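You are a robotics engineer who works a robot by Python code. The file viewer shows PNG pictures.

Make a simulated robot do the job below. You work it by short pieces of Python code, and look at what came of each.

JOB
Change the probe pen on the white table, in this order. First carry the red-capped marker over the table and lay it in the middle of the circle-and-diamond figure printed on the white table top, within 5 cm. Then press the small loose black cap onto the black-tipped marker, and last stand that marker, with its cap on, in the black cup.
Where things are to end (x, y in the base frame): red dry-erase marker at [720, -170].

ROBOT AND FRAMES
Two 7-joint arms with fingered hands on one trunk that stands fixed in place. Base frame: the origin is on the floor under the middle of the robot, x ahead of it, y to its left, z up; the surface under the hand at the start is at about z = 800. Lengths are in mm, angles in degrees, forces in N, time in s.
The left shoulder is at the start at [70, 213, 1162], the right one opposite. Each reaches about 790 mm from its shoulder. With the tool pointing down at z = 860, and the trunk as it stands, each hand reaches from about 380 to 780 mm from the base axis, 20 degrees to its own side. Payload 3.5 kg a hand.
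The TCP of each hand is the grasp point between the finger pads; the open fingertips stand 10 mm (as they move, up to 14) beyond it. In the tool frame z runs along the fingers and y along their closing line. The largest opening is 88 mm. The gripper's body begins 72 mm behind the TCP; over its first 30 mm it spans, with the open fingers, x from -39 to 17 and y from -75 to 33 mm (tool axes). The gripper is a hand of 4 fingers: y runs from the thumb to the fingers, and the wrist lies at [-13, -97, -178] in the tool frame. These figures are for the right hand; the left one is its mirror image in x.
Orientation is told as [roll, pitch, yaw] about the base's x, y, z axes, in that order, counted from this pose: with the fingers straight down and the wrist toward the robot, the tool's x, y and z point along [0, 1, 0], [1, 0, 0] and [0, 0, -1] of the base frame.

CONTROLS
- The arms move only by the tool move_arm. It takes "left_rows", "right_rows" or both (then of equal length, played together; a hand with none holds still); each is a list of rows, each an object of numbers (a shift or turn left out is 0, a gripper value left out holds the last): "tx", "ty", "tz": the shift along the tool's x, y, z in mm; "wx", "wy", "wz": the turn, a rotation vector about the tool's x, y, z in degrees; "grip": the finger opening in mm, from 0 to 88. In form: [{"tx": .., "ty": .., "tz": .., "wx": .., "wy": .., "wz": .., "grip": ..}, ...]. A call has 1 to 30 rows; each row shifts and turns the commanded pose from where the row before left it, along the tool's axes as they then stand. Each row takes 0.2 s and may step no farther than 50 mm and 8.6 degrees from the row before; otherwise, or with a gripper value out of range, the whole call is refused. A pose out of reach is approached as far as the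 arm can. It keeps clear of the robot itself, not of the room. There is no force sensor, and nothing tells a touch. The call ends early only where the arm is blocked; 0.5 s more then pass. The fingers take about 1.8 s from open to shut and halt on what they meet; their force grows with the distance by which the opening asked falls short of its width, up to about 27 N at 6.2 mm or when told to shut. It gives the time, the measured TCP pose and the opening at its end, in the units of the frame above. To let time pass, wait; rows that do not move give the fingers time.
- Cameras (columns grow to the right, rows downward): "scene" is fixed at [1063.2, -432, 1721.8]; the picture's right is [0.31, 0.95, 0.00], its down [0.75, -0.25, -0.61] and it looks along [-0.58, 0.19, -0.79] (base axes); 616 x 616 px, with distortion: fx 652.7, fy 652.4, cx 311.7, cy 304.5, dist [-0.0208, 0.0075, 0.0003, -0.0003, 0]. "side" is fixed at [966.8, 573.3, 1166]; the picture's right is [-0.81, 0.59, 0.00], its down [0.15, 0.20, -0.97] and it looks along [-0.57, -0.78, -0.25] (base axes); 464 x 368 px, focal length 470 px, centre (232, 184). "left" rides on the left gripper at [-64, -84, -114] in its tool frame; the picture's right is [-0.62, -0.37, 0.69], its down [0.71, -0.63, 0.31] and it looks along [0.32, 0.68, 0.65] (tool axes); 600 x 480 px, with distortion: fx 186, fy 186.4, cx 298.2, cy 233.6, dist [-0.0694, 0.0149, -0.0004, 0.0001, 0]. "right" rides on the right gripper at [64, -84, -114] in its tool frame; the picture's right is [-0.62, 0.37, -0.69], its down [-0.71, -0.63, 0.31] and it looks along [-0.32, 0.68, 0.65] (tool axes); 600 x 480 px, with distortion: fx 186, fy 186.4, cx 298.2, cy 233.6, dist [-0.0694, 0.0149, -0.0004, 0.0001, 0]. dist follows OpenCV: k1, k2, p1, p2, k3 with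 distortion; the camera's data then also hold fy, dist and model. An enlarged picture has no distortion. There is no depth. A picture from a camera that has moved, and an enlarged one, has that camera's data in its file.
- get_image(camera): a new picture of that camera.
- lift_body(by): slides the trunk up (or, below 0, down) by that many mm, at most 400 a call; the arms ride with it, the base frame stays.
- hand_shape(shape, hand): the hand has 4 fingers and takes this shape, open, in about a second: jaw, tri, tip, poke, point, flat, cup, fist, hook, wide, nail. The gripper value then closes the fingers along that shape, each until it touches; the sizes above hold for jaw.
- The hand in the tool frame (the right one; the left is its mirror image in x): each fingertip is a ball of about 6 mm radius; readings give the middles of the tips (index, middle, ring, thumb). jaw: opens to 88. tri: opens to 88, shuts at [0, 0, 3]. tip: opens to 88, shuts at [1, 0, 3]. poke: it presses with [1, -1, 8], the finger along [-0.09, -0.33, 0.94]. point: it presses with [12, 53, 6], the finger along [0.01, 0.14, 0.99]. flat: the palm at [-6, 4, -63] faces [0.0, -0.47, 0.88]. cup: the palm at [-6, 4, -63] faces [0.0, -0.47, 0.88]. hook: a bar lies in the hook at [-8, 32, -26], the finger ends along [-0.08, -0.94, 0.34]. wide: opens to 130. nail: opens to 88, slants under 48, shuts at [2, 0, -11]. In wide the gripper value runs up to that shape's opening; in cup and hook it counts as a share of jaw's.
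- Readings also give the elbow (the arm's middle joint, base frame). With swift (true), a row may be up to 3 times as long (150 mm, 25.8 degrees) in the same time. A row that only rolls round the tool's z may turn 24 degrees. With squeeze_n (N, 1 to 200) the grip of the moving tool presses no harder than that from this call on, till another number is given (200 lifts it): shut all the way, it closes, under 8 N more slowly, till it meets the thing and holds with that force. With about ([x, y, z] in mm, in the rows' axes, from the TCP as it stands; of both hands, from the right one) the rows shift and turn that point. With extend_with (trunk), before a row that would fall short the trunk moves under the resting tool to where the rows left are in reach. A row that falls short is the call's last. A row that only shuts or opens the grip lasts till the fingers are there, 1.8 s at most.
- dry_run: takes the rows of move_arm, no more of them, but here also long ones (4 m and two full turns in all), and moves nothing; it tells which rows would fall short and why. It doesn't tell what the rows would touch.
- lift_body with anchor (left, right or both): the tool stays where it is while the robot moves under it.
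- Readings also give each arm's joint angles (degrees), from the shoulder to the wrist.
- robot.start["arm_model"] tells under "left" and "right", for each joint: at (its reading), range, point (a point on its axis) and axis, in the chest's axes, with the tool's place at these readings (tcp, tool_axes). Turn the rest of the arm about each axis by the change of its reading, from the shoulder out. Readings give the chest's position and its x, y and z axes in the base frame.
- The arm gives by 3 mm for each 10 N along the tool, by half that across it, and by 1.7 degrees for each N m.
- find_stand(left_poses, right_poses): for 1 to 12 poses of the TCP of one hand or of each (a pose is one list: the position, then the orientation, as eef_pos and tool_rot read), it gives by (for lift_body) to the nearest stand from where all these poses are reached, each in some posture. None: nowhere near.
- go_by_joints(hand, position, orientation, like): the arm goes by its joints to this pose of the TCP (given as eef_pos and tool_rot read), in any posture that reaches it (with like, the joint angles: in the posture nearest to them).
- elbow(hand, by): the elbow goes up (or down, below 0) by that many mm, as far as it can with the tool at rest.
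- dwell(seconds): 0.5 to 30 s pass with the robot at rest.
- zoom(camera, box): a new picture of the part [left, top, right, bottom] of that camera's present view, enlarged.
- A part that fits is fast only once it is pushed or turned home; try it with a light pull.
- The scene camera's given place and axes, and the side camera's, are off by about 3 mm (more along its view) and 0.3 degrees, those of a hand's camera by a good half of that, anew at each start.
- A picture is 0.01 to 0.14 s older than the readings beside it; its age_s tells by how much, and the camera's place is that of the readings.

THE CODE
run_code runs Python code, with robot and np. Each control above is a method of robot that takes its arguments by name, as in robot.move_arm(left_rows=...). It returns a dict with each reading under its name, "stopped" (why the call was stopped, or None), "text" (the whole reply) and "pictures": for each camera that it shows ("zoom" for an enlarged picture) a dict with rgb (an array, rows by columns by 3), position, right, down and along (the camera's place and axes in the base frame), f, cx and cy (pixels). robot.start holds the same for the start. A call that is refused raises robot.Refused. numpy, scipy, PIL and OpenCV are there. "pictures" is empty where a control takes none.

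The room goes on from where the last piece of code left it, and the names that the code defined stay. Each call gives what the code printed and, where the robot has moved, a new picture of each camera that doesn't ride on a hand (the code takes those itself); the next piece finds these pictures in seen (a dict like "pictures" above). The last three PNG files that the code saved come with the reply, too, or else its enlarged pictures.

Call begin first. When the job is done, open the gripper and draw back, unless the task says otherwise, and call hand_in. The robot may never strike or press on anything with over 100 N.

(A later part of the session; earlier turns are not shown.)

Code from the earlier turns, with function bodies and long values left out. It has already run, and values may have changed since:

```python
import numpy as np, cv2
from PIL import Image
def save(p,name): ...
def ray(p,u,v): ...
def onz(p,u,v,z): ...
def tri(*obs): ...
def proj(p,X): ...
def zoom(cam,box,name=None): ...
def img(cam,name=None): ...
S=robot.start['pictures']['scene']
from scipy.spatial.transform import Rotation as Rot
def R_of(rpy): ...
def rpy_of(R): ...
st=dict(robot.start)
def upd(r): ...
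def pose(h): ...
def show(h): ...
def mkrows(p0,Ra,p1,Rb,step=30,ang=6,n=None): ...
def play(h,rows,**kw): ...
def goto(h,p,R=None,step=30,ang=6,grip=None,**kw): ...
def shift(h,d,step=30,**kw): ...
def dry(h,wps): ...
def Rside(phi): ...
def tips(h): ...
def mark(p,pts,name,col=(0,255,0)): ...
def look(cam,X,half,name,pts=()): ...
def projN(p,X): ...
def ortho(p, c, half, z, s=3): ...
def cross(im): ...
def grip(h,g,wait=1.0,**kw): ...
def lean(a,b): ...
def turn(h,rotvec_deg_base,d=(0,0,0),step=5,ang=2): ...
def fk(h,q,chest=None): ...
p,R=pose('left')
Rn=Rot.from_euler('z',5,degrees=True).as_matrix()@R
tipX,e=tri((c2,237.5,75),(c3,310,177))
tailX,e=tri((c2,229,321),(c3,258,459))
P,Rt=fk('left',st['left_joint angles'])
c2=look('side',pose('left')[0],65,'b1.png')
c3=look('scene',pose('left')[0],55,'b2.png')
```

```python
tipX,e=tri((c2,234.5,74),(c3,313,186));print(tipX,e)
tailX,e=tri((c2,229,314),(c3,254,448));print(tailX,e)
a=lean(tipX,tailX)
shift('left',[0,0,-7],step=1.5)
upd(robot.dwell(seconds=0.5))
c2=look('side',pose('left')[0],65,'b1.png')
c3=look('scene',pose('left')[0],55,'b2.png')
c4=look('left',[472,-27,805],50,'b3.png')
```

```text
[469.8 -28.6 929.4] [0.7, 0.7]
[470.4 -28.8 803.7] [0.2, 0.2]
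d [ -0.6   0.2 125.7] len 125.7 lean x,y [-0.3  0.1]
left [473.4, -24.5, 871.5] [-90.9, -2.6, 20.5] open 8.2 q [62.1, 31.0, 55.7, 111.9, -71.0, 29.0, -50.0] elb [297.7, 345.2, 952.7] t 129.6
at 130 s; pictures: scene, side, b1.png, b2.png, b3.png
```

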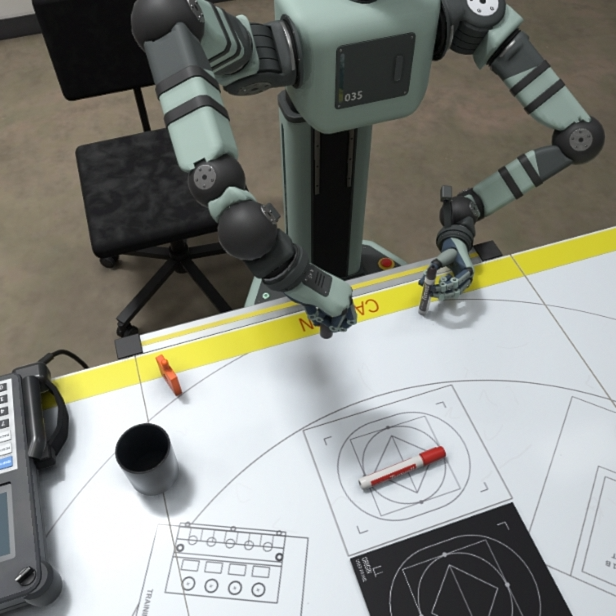

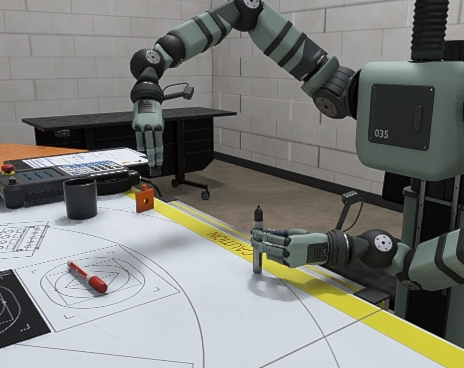

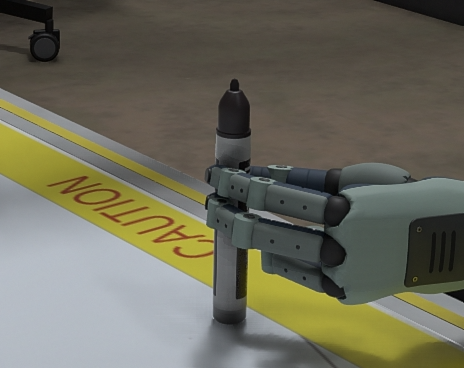

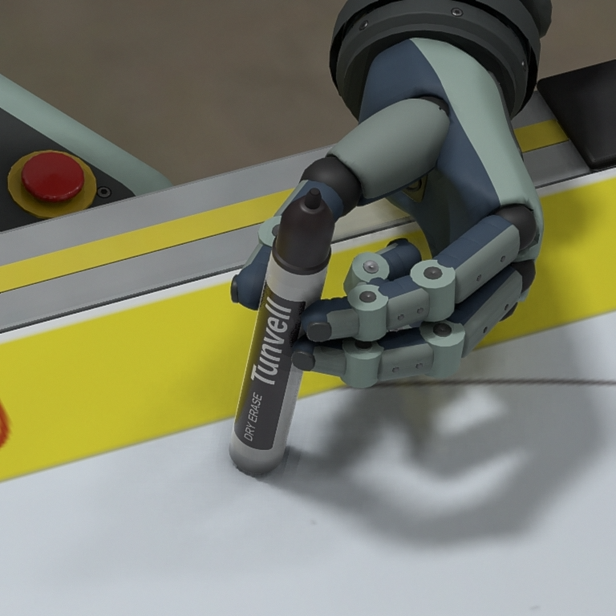

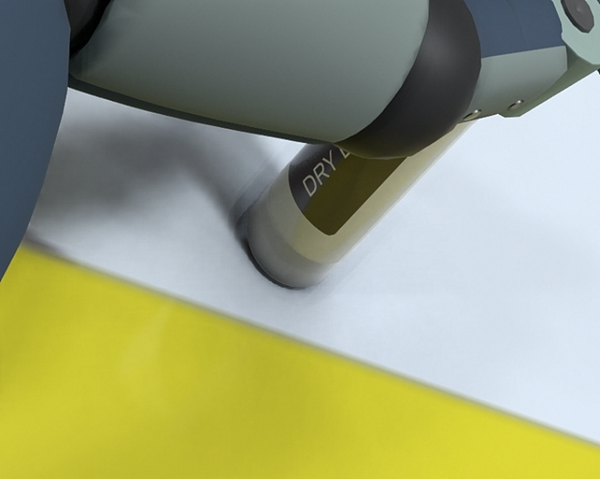

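```python
tipX,e=tri((c2,234.5,79),(c3,315,193));print(tipX,e)
tailX,e=tri((c2,229.5,317.5),(c3,258,453));print(tailX,e)
a=lean(tipX,tailX)
goto('right',[473.5,-27,985],[0,0,60],step=20)
goto('right',[473.5,-27,967],[0,0,60],step=6)
upd(robot.dwell(seconds=0.5));show('left');print(st['right_fingertips'])
M=[473.5,-26,930]
c2=look('side',M,39,'b1.png')
c4=look('left',M,60,'b2.png')
c5=look('right',M,60,'b3.png')
```

```text
[469.5 -28.6 923.3] [0.6, 0.6]
[470.3 -28.4 798. ] [0.3, 0.3]
d [ -0.8  -0.2 125.3] len 125.3 lean x,y [-0.4 -0.1]
right [472.3, -23.8, 982.7] [0.1, 0.0, 59.8] open 12.3 q [150.7, 10.3, 25.2, 110.7, -5.8, -18.6, -43.5] elb [235.8, -254.5, 1336.0] t 133.4
right [474.9, -28.6, 967.2] [0.1, 0.2, 60.3] open 12.3 q [148.8, 10.6, 24.1, 111.2, -6.5, -17.0, -45.6] elb [244.9, -258.2, 1329.3] t 134.3
left [473.6, -23.4, 871.5] [-90.9, -2.6, 20.5] open 10.3 q [62.0, 30.9, 55.7, 112.0, -71.0, 29.1, -50.2] elb [297.7, 345.2, 952.7] t 134.8
[[8.2, 10.2, 3.0], [-5.8, 11.0, 3.1], [-22.1, -2.8, -55.1], [0.9, -12.6, 2.0]]
at 135 s; pictures: scene, side, b1.png, b2.png, b3.png
```

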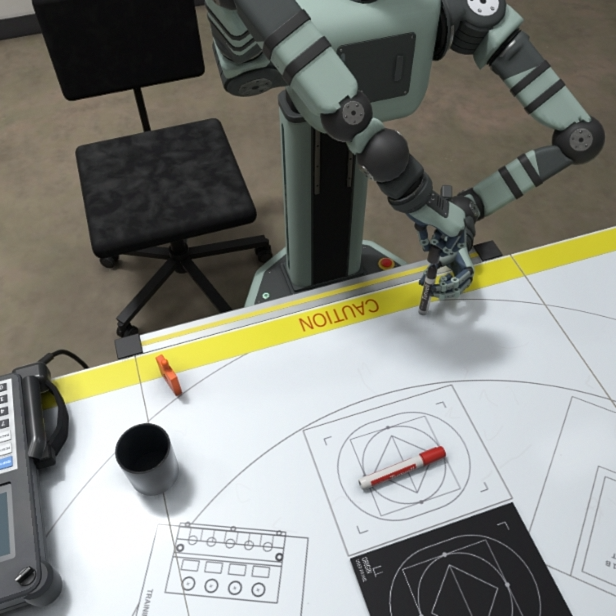

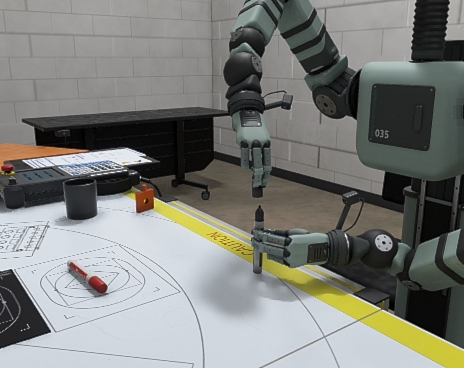

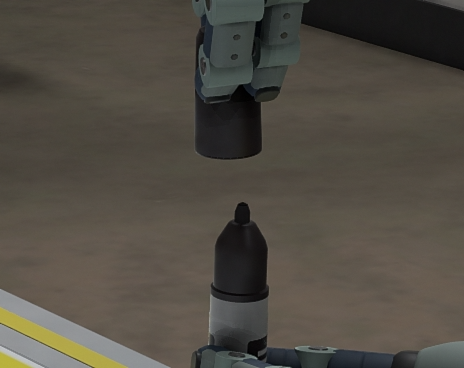

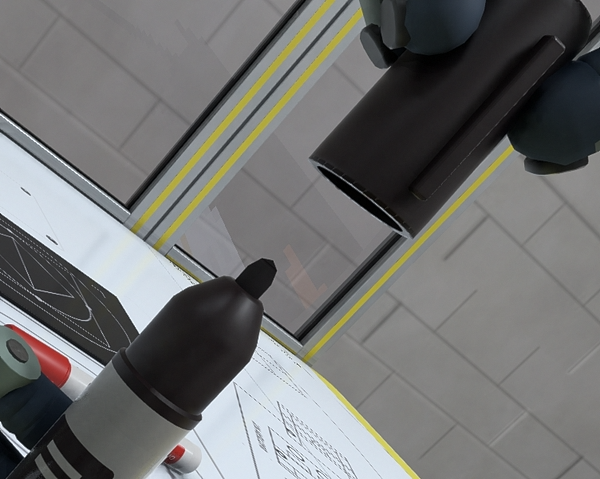

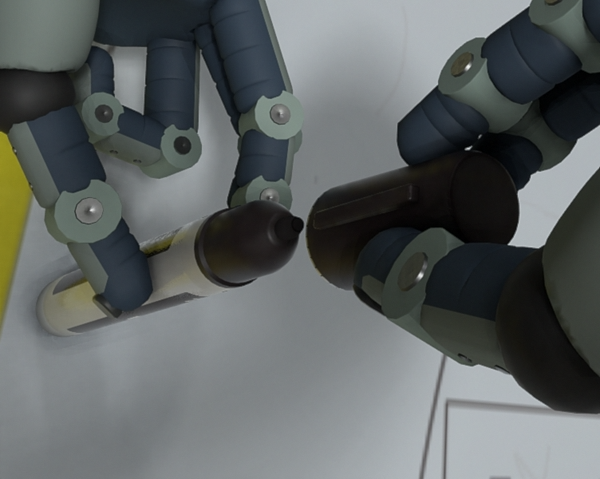

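```python
def vplane(p,c,hw,z0,z1,s=8,gam=0.6,grid=5):
    c=np.array(c,float);d=c[:2]-np.array(p['position'])[:2];d/=np.linalg.norm(d);rt=np.array([d[1],-d[0],0])
    a=(np.arange(int(2*hw*s))+.5)/s-hw;z=z1-(np.arange(int((z1-z0)*s))+.5)/s
    A,Z=np.meshgrid(a,z);X=np.stack([c[0]+A*rt[0],c[1]+A*rt[1],Z],-1)
    u,v=projN(p,X);im=cv2.remap(np.asarray(p['rgb']).astype(np.uint8),u.astype(np.float32),v.astype(np.float32),cv2.INTER_CUBIC)
    im=(255*(im/255.)**gam).astype(np.uint8)
    for k in np.arange(-hw,hw+.1,grid):
        x=int((k+hw)*s)
        if k%10==0: im[::6,min(x,im.shape[1]-1)]=(0,255,0) if k else (255,0,0)
    for zz in range(int(np.ceil(z0/10)*10),int(z1),10):
        y=int((z1-zz)*s);cv2.putText(im,str(zz),(0,y),0,0.4,(255,255,0));im[min(y,im.shape[0]-1),::8]=(255,255,0)
    return im,rt
def views(c,z0=885,z1=985,cams=('side','left','scene'),name='o.png',hw=25,s=8):
    ims=[];out={}
    for cam in cams:
        half={'side':42,'left':85,'scene':51,'right':85}[cam]
        p=look(cam,[c[0],c[1],(z0+z1)/2],half,'/tmp/_t.png')
        im,rt=vplane(p,c,hw,z0,z1,s);ims.append(im);out[cam]=p;print(cam,'right dir',rt.round(2))
    Image.fromarray(np.hstack(ims)).save(name);return out
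V=views([472,-27,930])
```

```text
side right dir [-0.77  0.64  0.  ]
left right dir [-0.56 -0.83  0.  ]
scene right dir [0.57 0.82 0.  ]
at 135 s; pictures: _t.png, o.png
```

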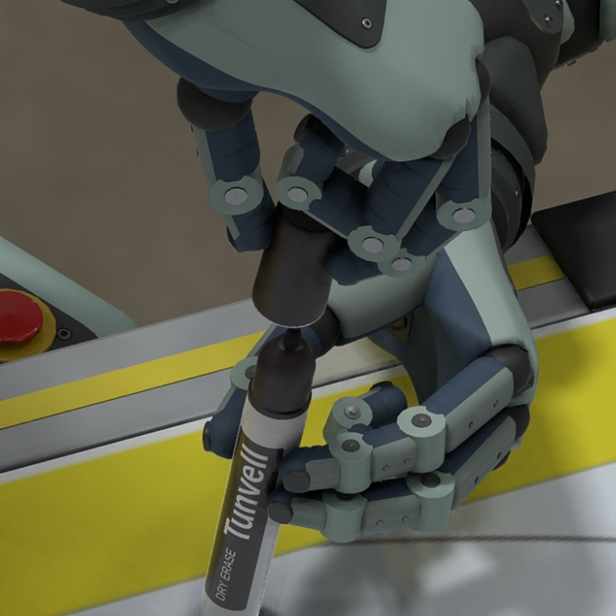

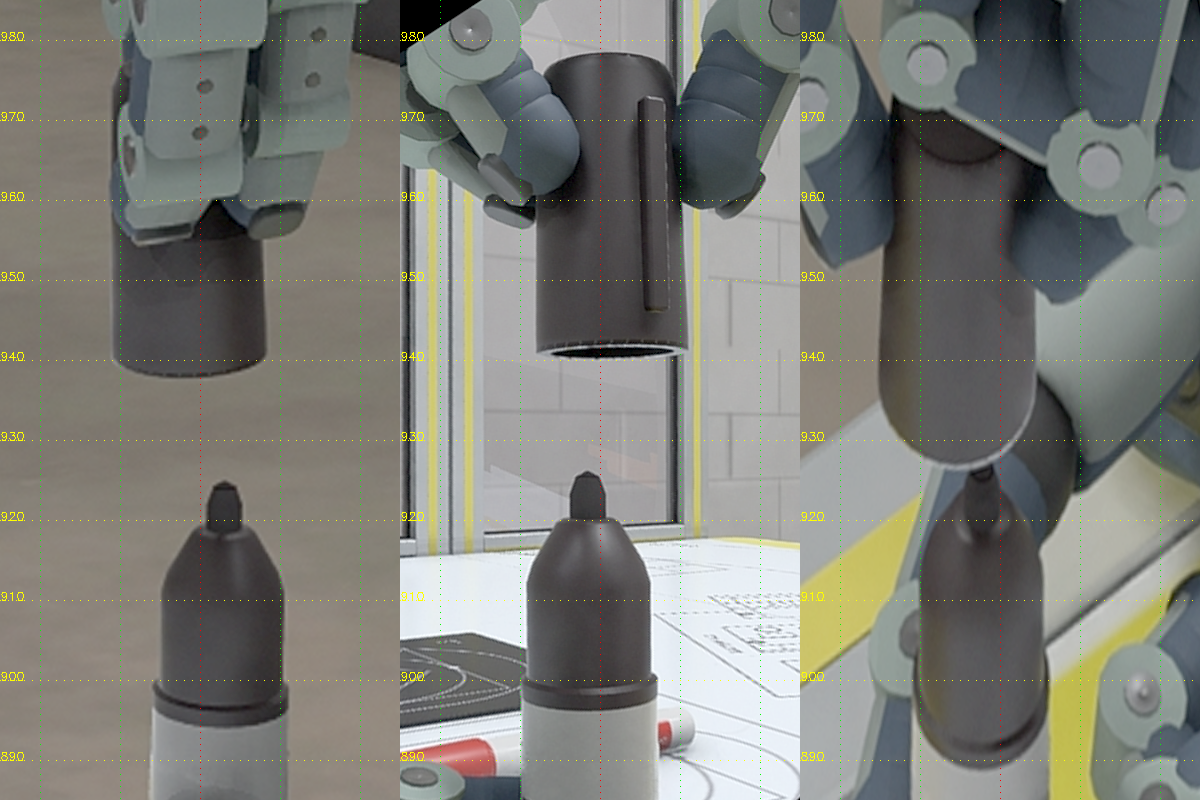

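```python
ds=np.array([-0.77,0.64,0]);dl=np.array([-0.56,-0.83,0])
turn('right',2.6*np.cross([0,0,1],ds),5.7*ds-3.2*dl+[0,0,-10],step=4)
upd(robot.dwell(seconds=0.5))
def look(cam,X,half,name=None,pts=()):
    base=img(cam);u,v=proj(base,X);H,W=base['rgb'].shape[:2]
    hv=half*H/W
    u=min(max(u,half),W-half);v=min(max(v,hv),H-hv)
    p=zoom(cam,[u-half,v-hv,u+half,v+hv])
    if name and not name.startswith('/tmp'): mark(p,pts,name)
    return p
V=views([472,-27,930],z0=880,z1=980)
```

```text
right [472.5, -23.8, 959.4] [-2.6, 0.2, 60.3] open 12.7 q [149.0, 8.4, 24.6, 112.9, -5.5, -12.9, -45.9] elb [245.1, -245.8, 1330.6] t 136.1
side right dir [-0.77  0.64  0.  ]
left right dir [-0.56 -0.83  0.  ]
scene right dir [0.57 0.82 0.  ]
at 137 s; pictures: scene, side, o.png
```

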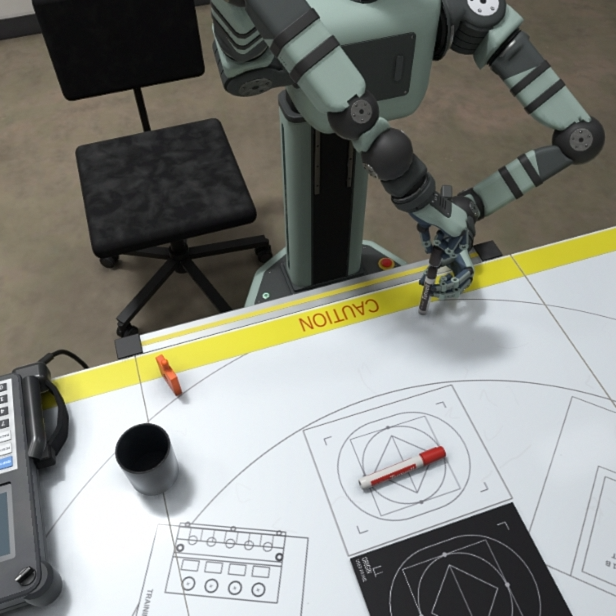

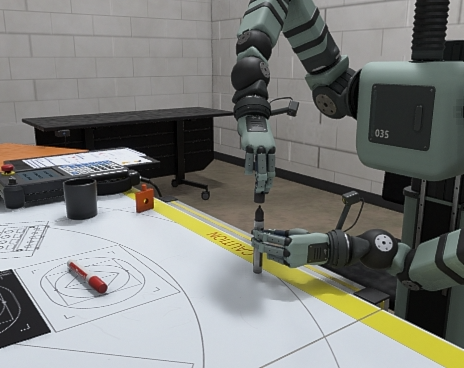

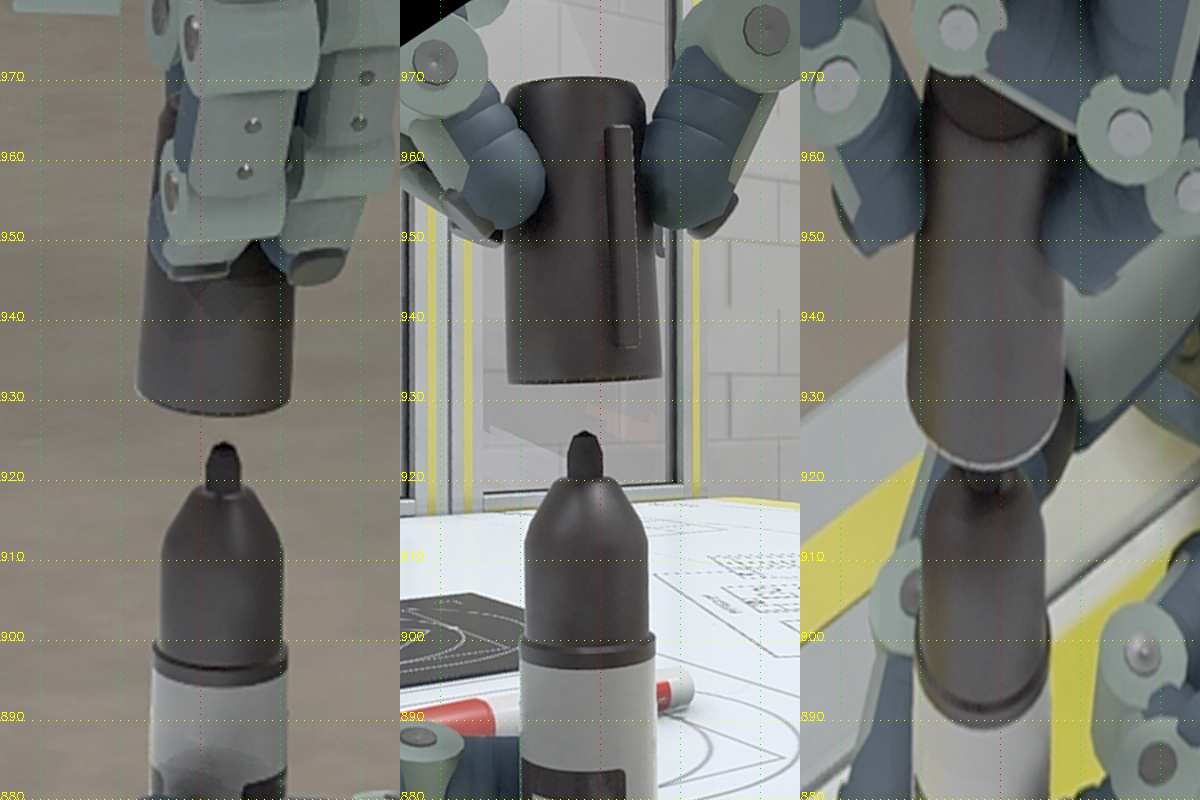

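```python
turn('right',-1.9*np.cross([0,0,1],ds),0.3*ds+[0,0,-12],step=3)
upd(robot.dwell(seconds=0.5))
V=views([472,-27,930],z0=870,z1=970)
```

```text
right [472.0, -23.6, 946.7] [-1.0, 0.2, 60.2] open 12.0 q [146.8, 8.8, 24.1, 112.5, -6.3, -12.5, -46.2] elb [251.5, -248.0, 1322.5] t 137.8
side right dir [-0.77  0.64  0.  ]
left right dir [-0.56 -0.83  0.  ]
scene right dir [0.57 0.82 0.  ]
at 138 s; pictures: scene, side, o.png
```

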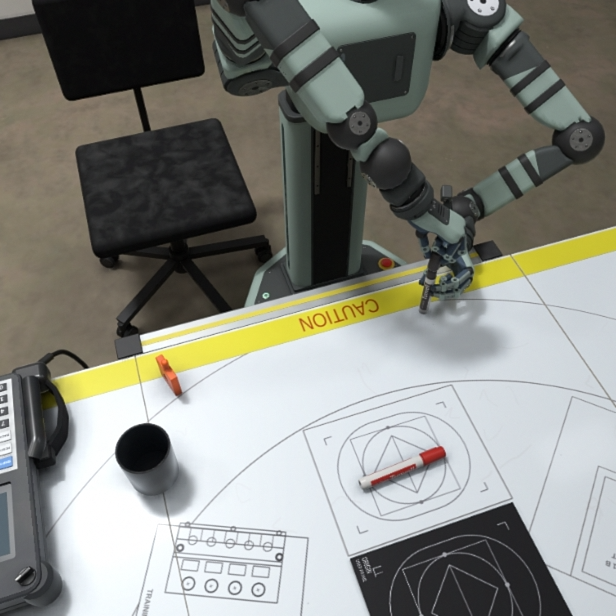

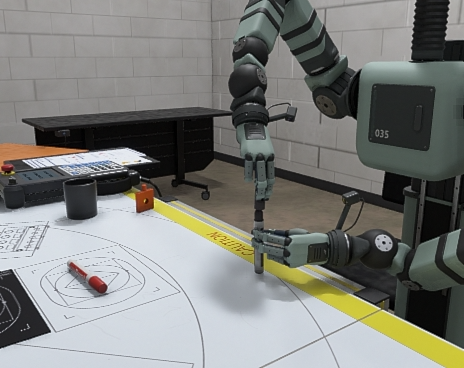

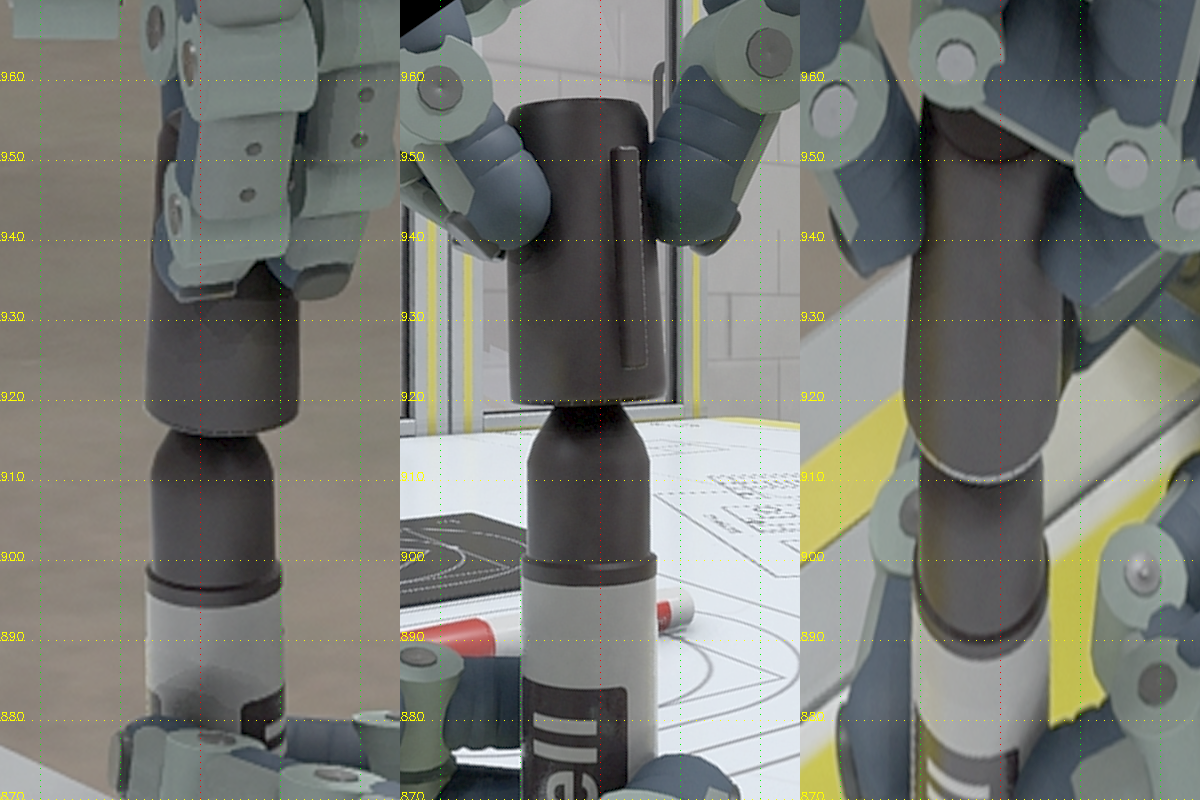

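```python
shift('right',-1.0*ds+[0,0,-3],step=1.5)
shift('right',[0,0,-9],step=1.5)
upd(robot.dwell(seconds=0.5));show('left')
V=views([472,-27,930],z0=865,z1=965)
```

```text
right [473.5, -23.5, 942.6] [-1.0, 0.2, 60.2] open 12.0 q [146.2, 8.7, 24.0, 112.4, -6.4, -12.0, -46.5] elb [257.3, -244.4, 1319.3] t 139.3
right [472.2, -25.1, 935.7] [-1.0, 0.2, 60.2] open 12.0 q [145.1, 8.6, 23.7, 112.7, -6.7, -10.7, -47.2] elb [261.8, -244.3, 1312.8] t 140.7
left [473.6, -23.5, 871.5] [-90.9, -2.6, 20.5] open 10.2 q [62.0, 30.9, 55.7, 112.0, -71.0, 29.1, -50.2] elb [297.7, 345.2, 952.7] t 141.2
side right dir [-0.77  0.64  0.  ]
left right dir [-0.56 -0.83  0.  ]
scene right dir [0.57 0.82 0.  ]
at 141 s; pictures: scene, side, o.png
```

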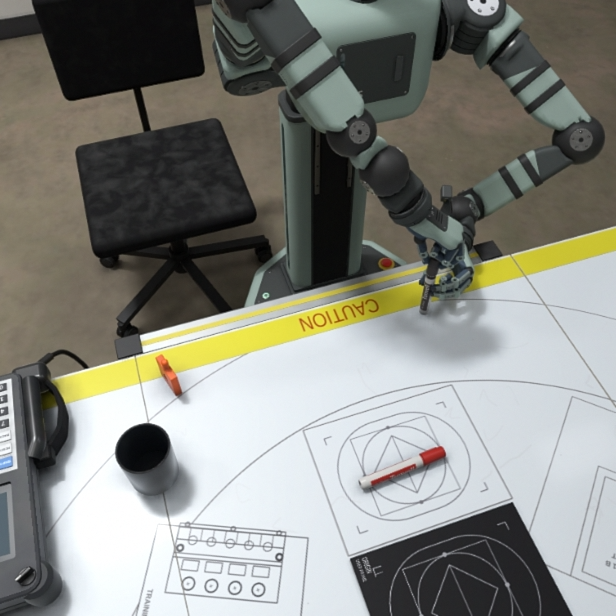

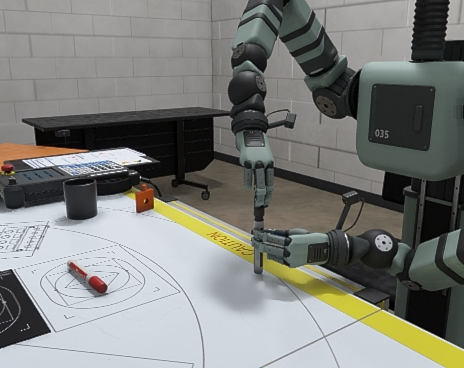

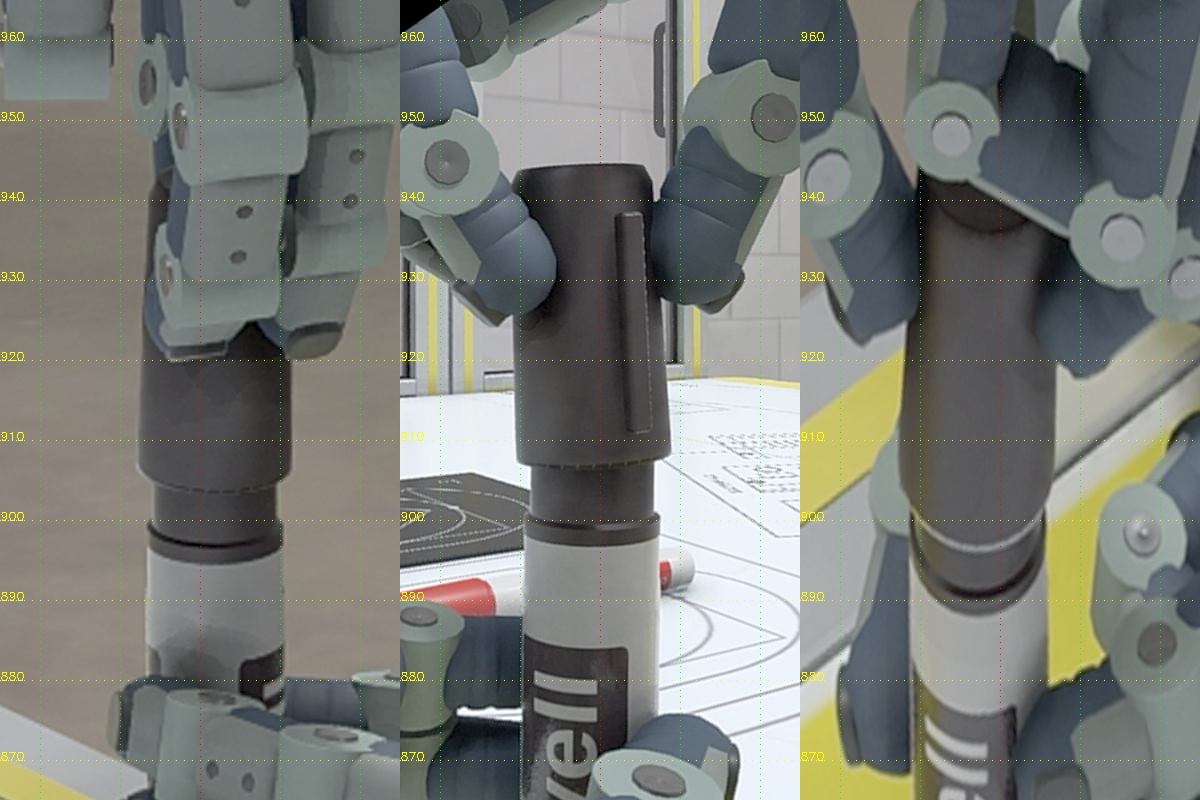

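```python
grip('right',0,squeeze_n=22,wait=0.7)
shift('right',0.5*dl+[0,0,-8],step=1.5)
upd(robot.dwell(seconds=0.5));show('right');show('left');print(st['right_fingertips'])
V=views([472,-27,930],z0=860,z1=960)
```

```text
right [472.3, -24.7, 935.3] [-1.0, 0.2, 60.2] open 10.7 q [145.0, 8.5, 23.7, 112.7, -6.6, -10.7, -47.1] elb [258.9, -245.7, 1317.2] t 142.6
[[7.1, 5.0, 2.8], [-12.6, 9.4, 2.6], [-22.1, -2.8, -55.1], [-0.3, -9.3, 0.3]]
right [472.7, -24.1, 928.6] [-1.0, 0.2, 60.2] open 0.0 q [144.0, 8.4, 23.4, 112.8, -6.8, -9.7, -47.6] elb [262.6, -246.0, 1311.5] t 144.3
right [472.7, -24.0, 928.6] [-1.0, 0.2, 60.2] open 0.0 q [144.0, 8.4, 23.4, 112.8, -6.8, -9.7, -47.6] elb [262.6, -246.0, 1311.5] t 144.8
left [473.6, -23.6, 871.5] [-90.9, -2.6, 20.5] open 10.2 q [62.0, 30.9, 55.7, 112.0, -71.0, 29.1, -50.2] elb [297.7, 345.2, 952.7] t 144.8
[[8.6, -0.8, 1.8], [-7.3, 2.6, 0.7], [-20.4, -7.0, -52.1], [1.4, 5.9, -1.3]]
side right dir [-0.77  0.64  0.  ]
left right dir [-0.56 -0.83  0.  ]
scene right dir [0.57 0.82 0.  ]
at 145 s; pictures: scene, side, o.png
```

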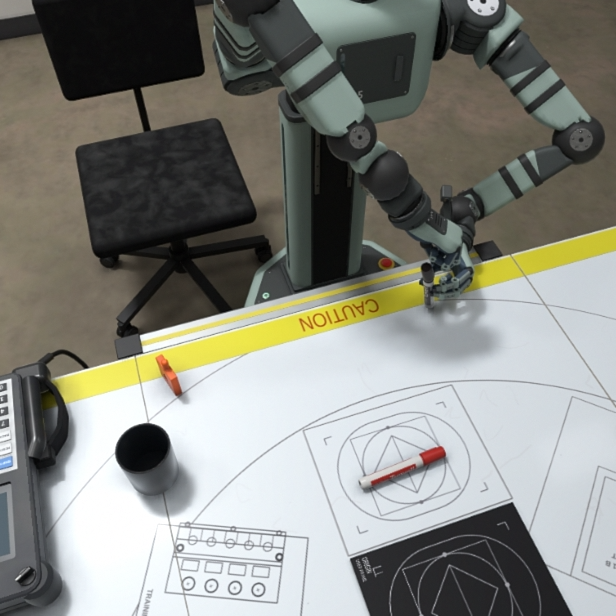

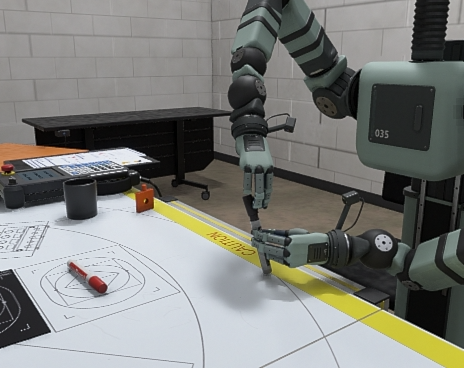

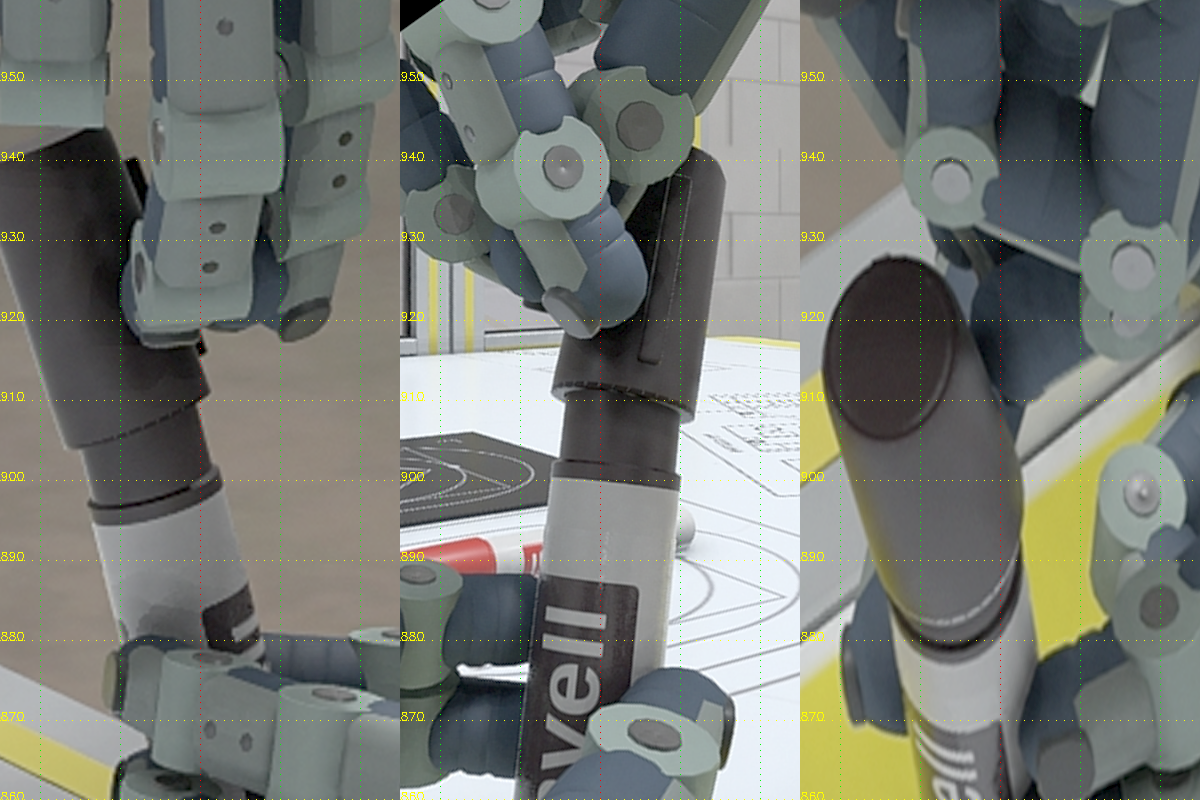

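```python
c1=look('left',pose('left')[0]+[0,0,15],120,'b1.png')
c5=look('right',[478,-32,915],70,'b2.png')
c3=look('scene',[474,-27,880],55,'b3.png')
print(st['left_fingertips'])
```

```text
[[-7.0, 13.4, 2.7], [7.9, 11.0, 3.3], [21.2, -3.7, -55.4], [0.3, -11.7, 3.3]]
at 145 s; pictures: b1.png, b2.png, b3.png
```

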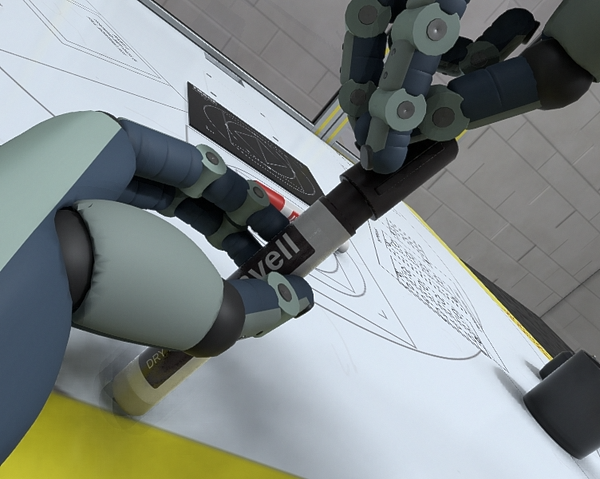

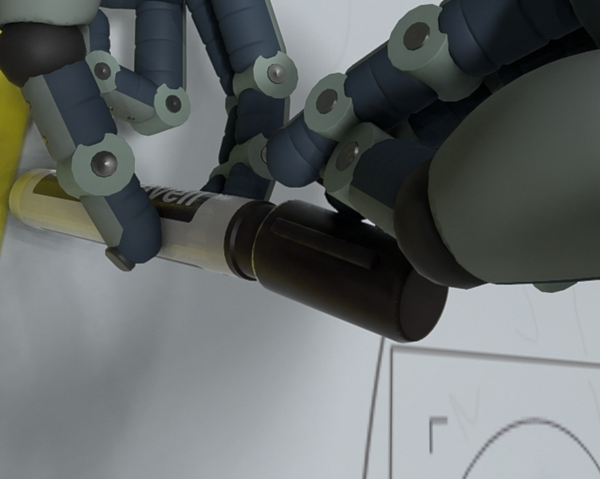

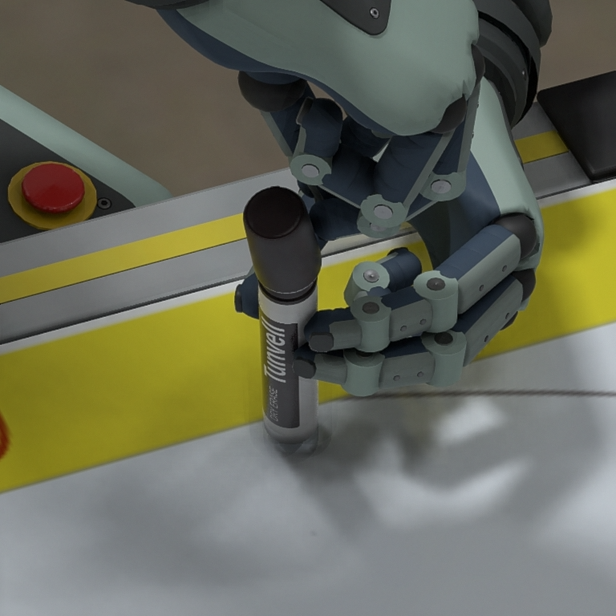

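```python
shift('right',[-4,7,2],step=1.5)
V=views([476,-32,930],z0=860,z1=960,hw=30,s=6,name='o1.png')
```

```text
right [469.0, -17.9, 931.3] [-1.0, 0.2, 60.2] open 0.0 q [144.6, 7.6, 24.4, 113.2, -6.4, -9.3, -46.3] elb [261.7, -240.4, 1316.1] t 146.4
side right dir [-0.78  0.63  0.  ]
left right dir [-0.57 -0.82  0.  ]
scene right dir [0.56 0.83 0.  ]
at 146 s; pictures: scene, side, o1.png
```

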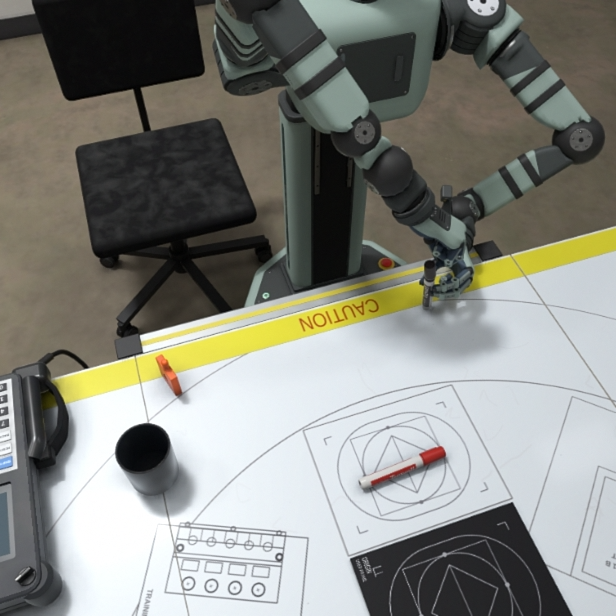

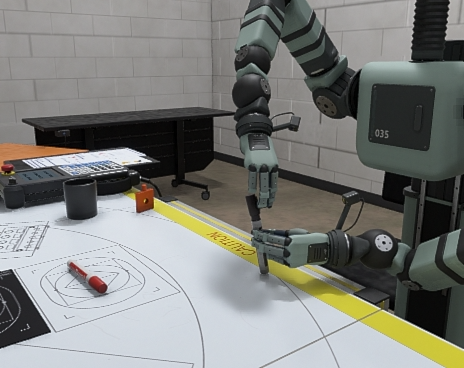

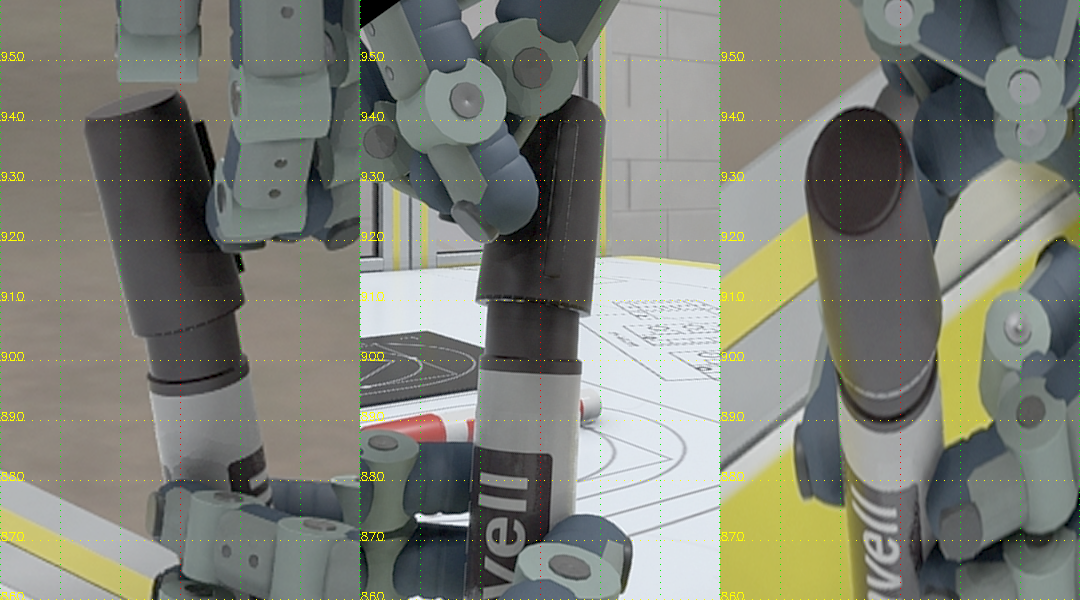

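```python
shift('right',[-3,6,5],step=1.5)
shift('right',[-1,2,10],step=2.5)
shift('right',[0,0,40],step=8)
upd(robot.dwell(seconds=0.5));show('left');print(st['left_fingertips'])
def views(c,z0=885,z1=985,cams=('side','left','scene'),name='o.png',hw=25,s=8,k=1):
    ims=[];out={}
    for cam in cams:
        half={'side':42,'left':85,'scene':51,'right':85}[cam]*k
        p=look(cam,[c[0],c[1],(z0+z1)/2],half)
        im,rt=vplane(p,c,hw,z0,z1,s);ims.append(im);out[cam]=p;print(cam,'right dir',rt.round(2))
    Image.fromarray(np.hstack(ims)).save(name);return out
V=views([474,-28,930],z0=785,z1=965,hw=35,s=5,k=1.6)
```

```text
right [466.2, -11.5, 935.8] [-1.0, 0.2, 60.2] open 0.0 q [145.2, 7.1, 25.2, 113.4, -6.1, -9.3, -45.3] elb [257.2, -239.1, 1316.7] t 147.9
right [465.2, -9.1, 943.9] [-1.0, 0.2, 60.2] open 0.0 q [146.7, 7.1, 25.7, 113.3, -5.8, -10.8, -44.4] elb [253.3, -236.9, 1321.3] t 149.2
right [465.0, -10.4, 984.5] [-1.0, 0.2, 60.2] open 0.0 q [151.3, 9.4, 27.9, 112.0, -3.7, -16.9, -42.6] elb [231.2, -247.3, 1336.5] t 150.7
left [473.5, -23.4, 871.7] [-90.9, -2.6, 20.5] open 10.4 q [61.1, 31.4, 57.1, 112.1, -70.1, 28.6, -50.5] elb [295.3, 345.9, 947.2] t 151.2
[[-7.0, 13.4, 2.7], [7.9, 11.0, 3.3], [21.2, -3.7, -55.4], [0.0, -12.6, 2.9]]
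side right dir [-0.77  0.63  0.  ]
left right dir [-0.56 -0.83  0.  ]
scene right dir [0.57 0.82 0.  ]
at 151 s; pictures: scene, side, o.png
```

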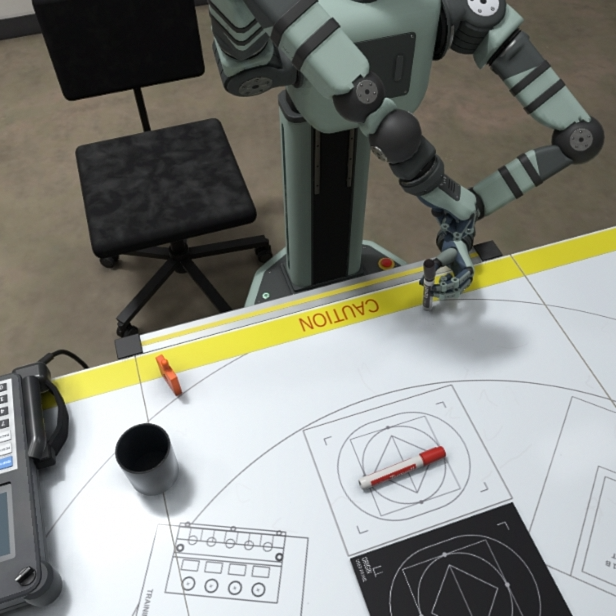

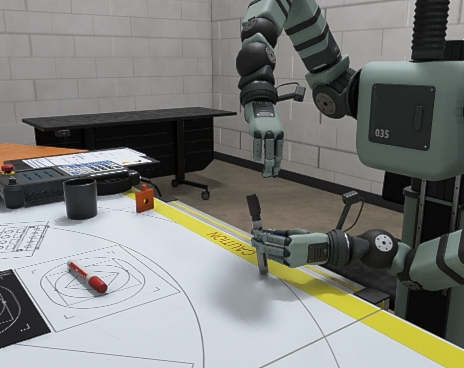

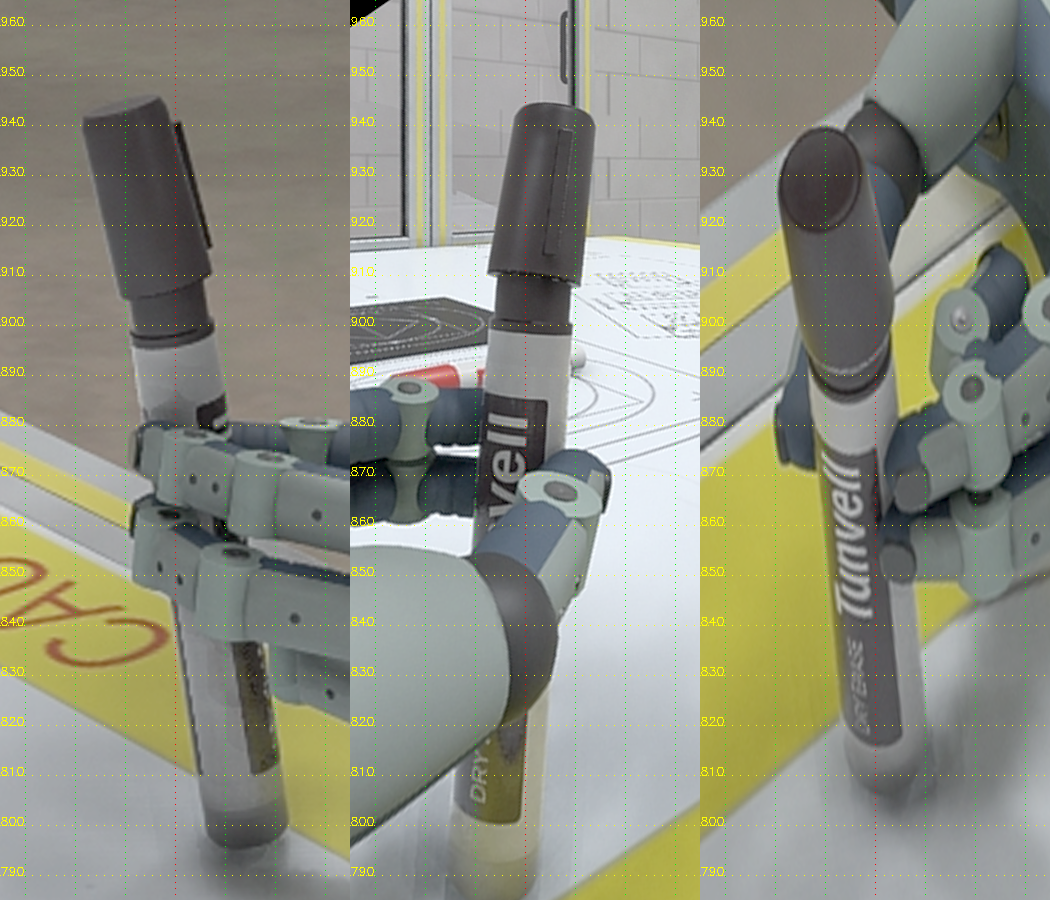

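```python
grip('right',38,squeeze_n=7,wait=1.2)
ld=np.array([0.41,-0.91,0])
Rt_=Rot.from_rotvec(np.radians(12)*np.cross([0,0,1],ld)).as_matrix()
Rg=Rt_@R_of([0,0,60]);ax=Rt_@np.array([0,0,1.])
G=np.array([478.4,-37.7,935.])
goto('right',G+ax*45,Rg,step=10,ang=3)
goto('right',G+ax*20,Rg,step=6,ang=3)
V=views([474,-28,930],z0=880,z1=1000,hw=40,s=5,k=1.3)
```

```text
right [465.3, -10.2, 984.2] [-1.0, 0.2, 60.2] open 36.2 q [151.2, 9.3, 27.9, 112.0, -3.7, -16.9, -42.6] elb [235.4, -246.6, 1337.4] t 153.5
[[6.8, 24.4, 4.1], [-8.3, 25.0, 3.8], [-21.3, -5.6, -47.8], [-0.2, -25.8, 1.6]]
right [482.6, -46.5, 979.4] [9.9, -6.8, 59.6] open 36.2 q [144.3, 21.4, 23.1, 108.1, -11.6, -23.0, -47.6] elb [254.0, -312.1, 1302.9] t 155.1
right [479.4, -40.1, 954.9] [10.2, -7.2, 59.2] open 36.2 q [141.2, 20.5, 23.0, 109.4, -12.3, -18.6, -48.9] elb [267.8, -309.4, 1292.1] t 156.4
side right dir [-0.77  0.63  0.  ]
left right dir [-0.56 -0.83  0.  ]
scene right dir [0.57 0.82 0.  ]
at 156 s; pictures: scene, side, o.png
```

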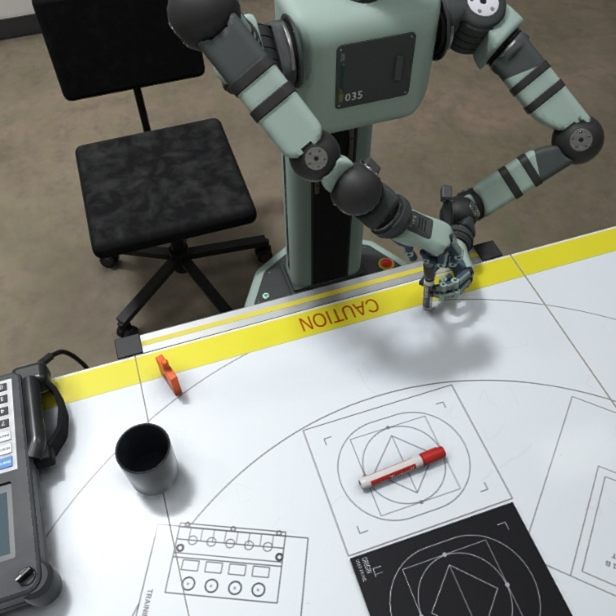

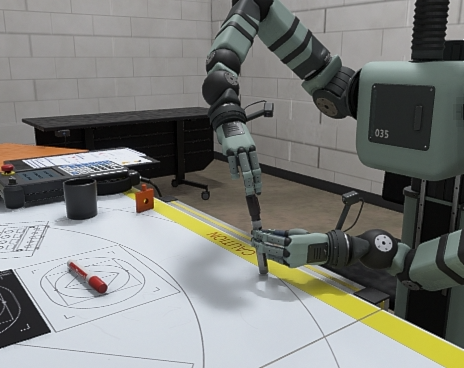

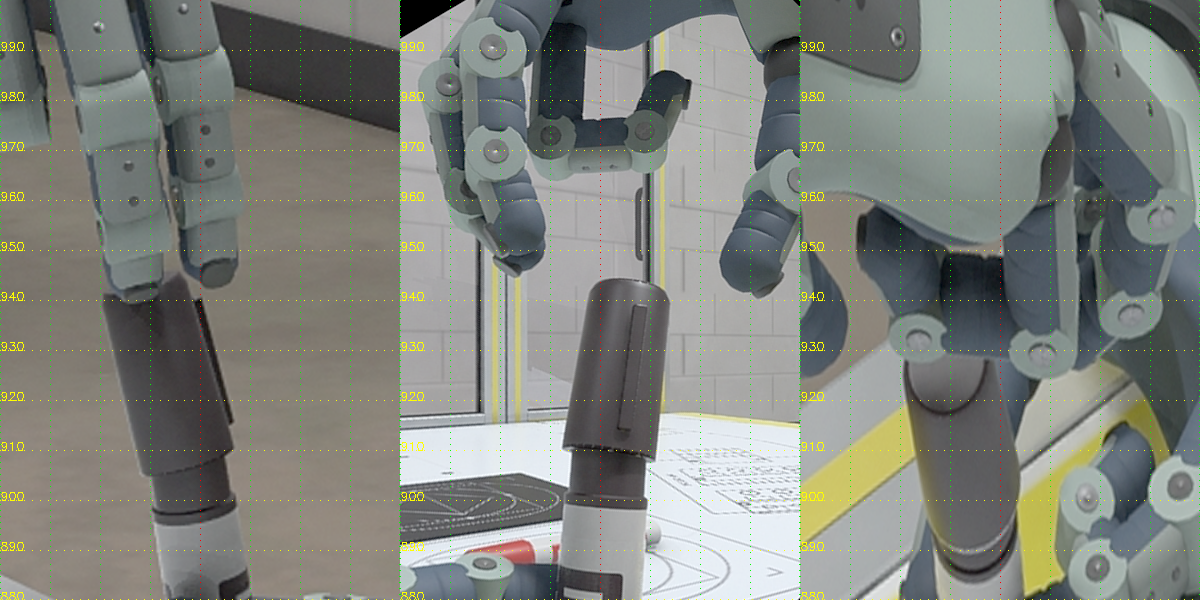

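```python
shift('right',-1.7*ds-ax*20,step=4)
upd(robot.dwell(seconds=0.5))
V=views([474,-28,930],z0=880,z1=980,hw=35,s=5,k=1.3)
c5=look('right',pose('right')[0],60,'b1.png',[pose('right')[0]])
```

```text
right [479.9, -39.0, 934.8] [10.0, -7.2, 59.2] open 36.2 q [138.5, 20.0, 22.6, 109.8, -13.0, -15.9, -50.4] elb [277.1, -302.8, 1284.2] t 157.9
side right dir [-0.77  0.63  0.  ]
left right dir [-0.56 -0.83  0.  ]
scene right dir [0.57 0.82 0.  ]
at 158 s; pictures: scene, side, o.png, b1.png
```

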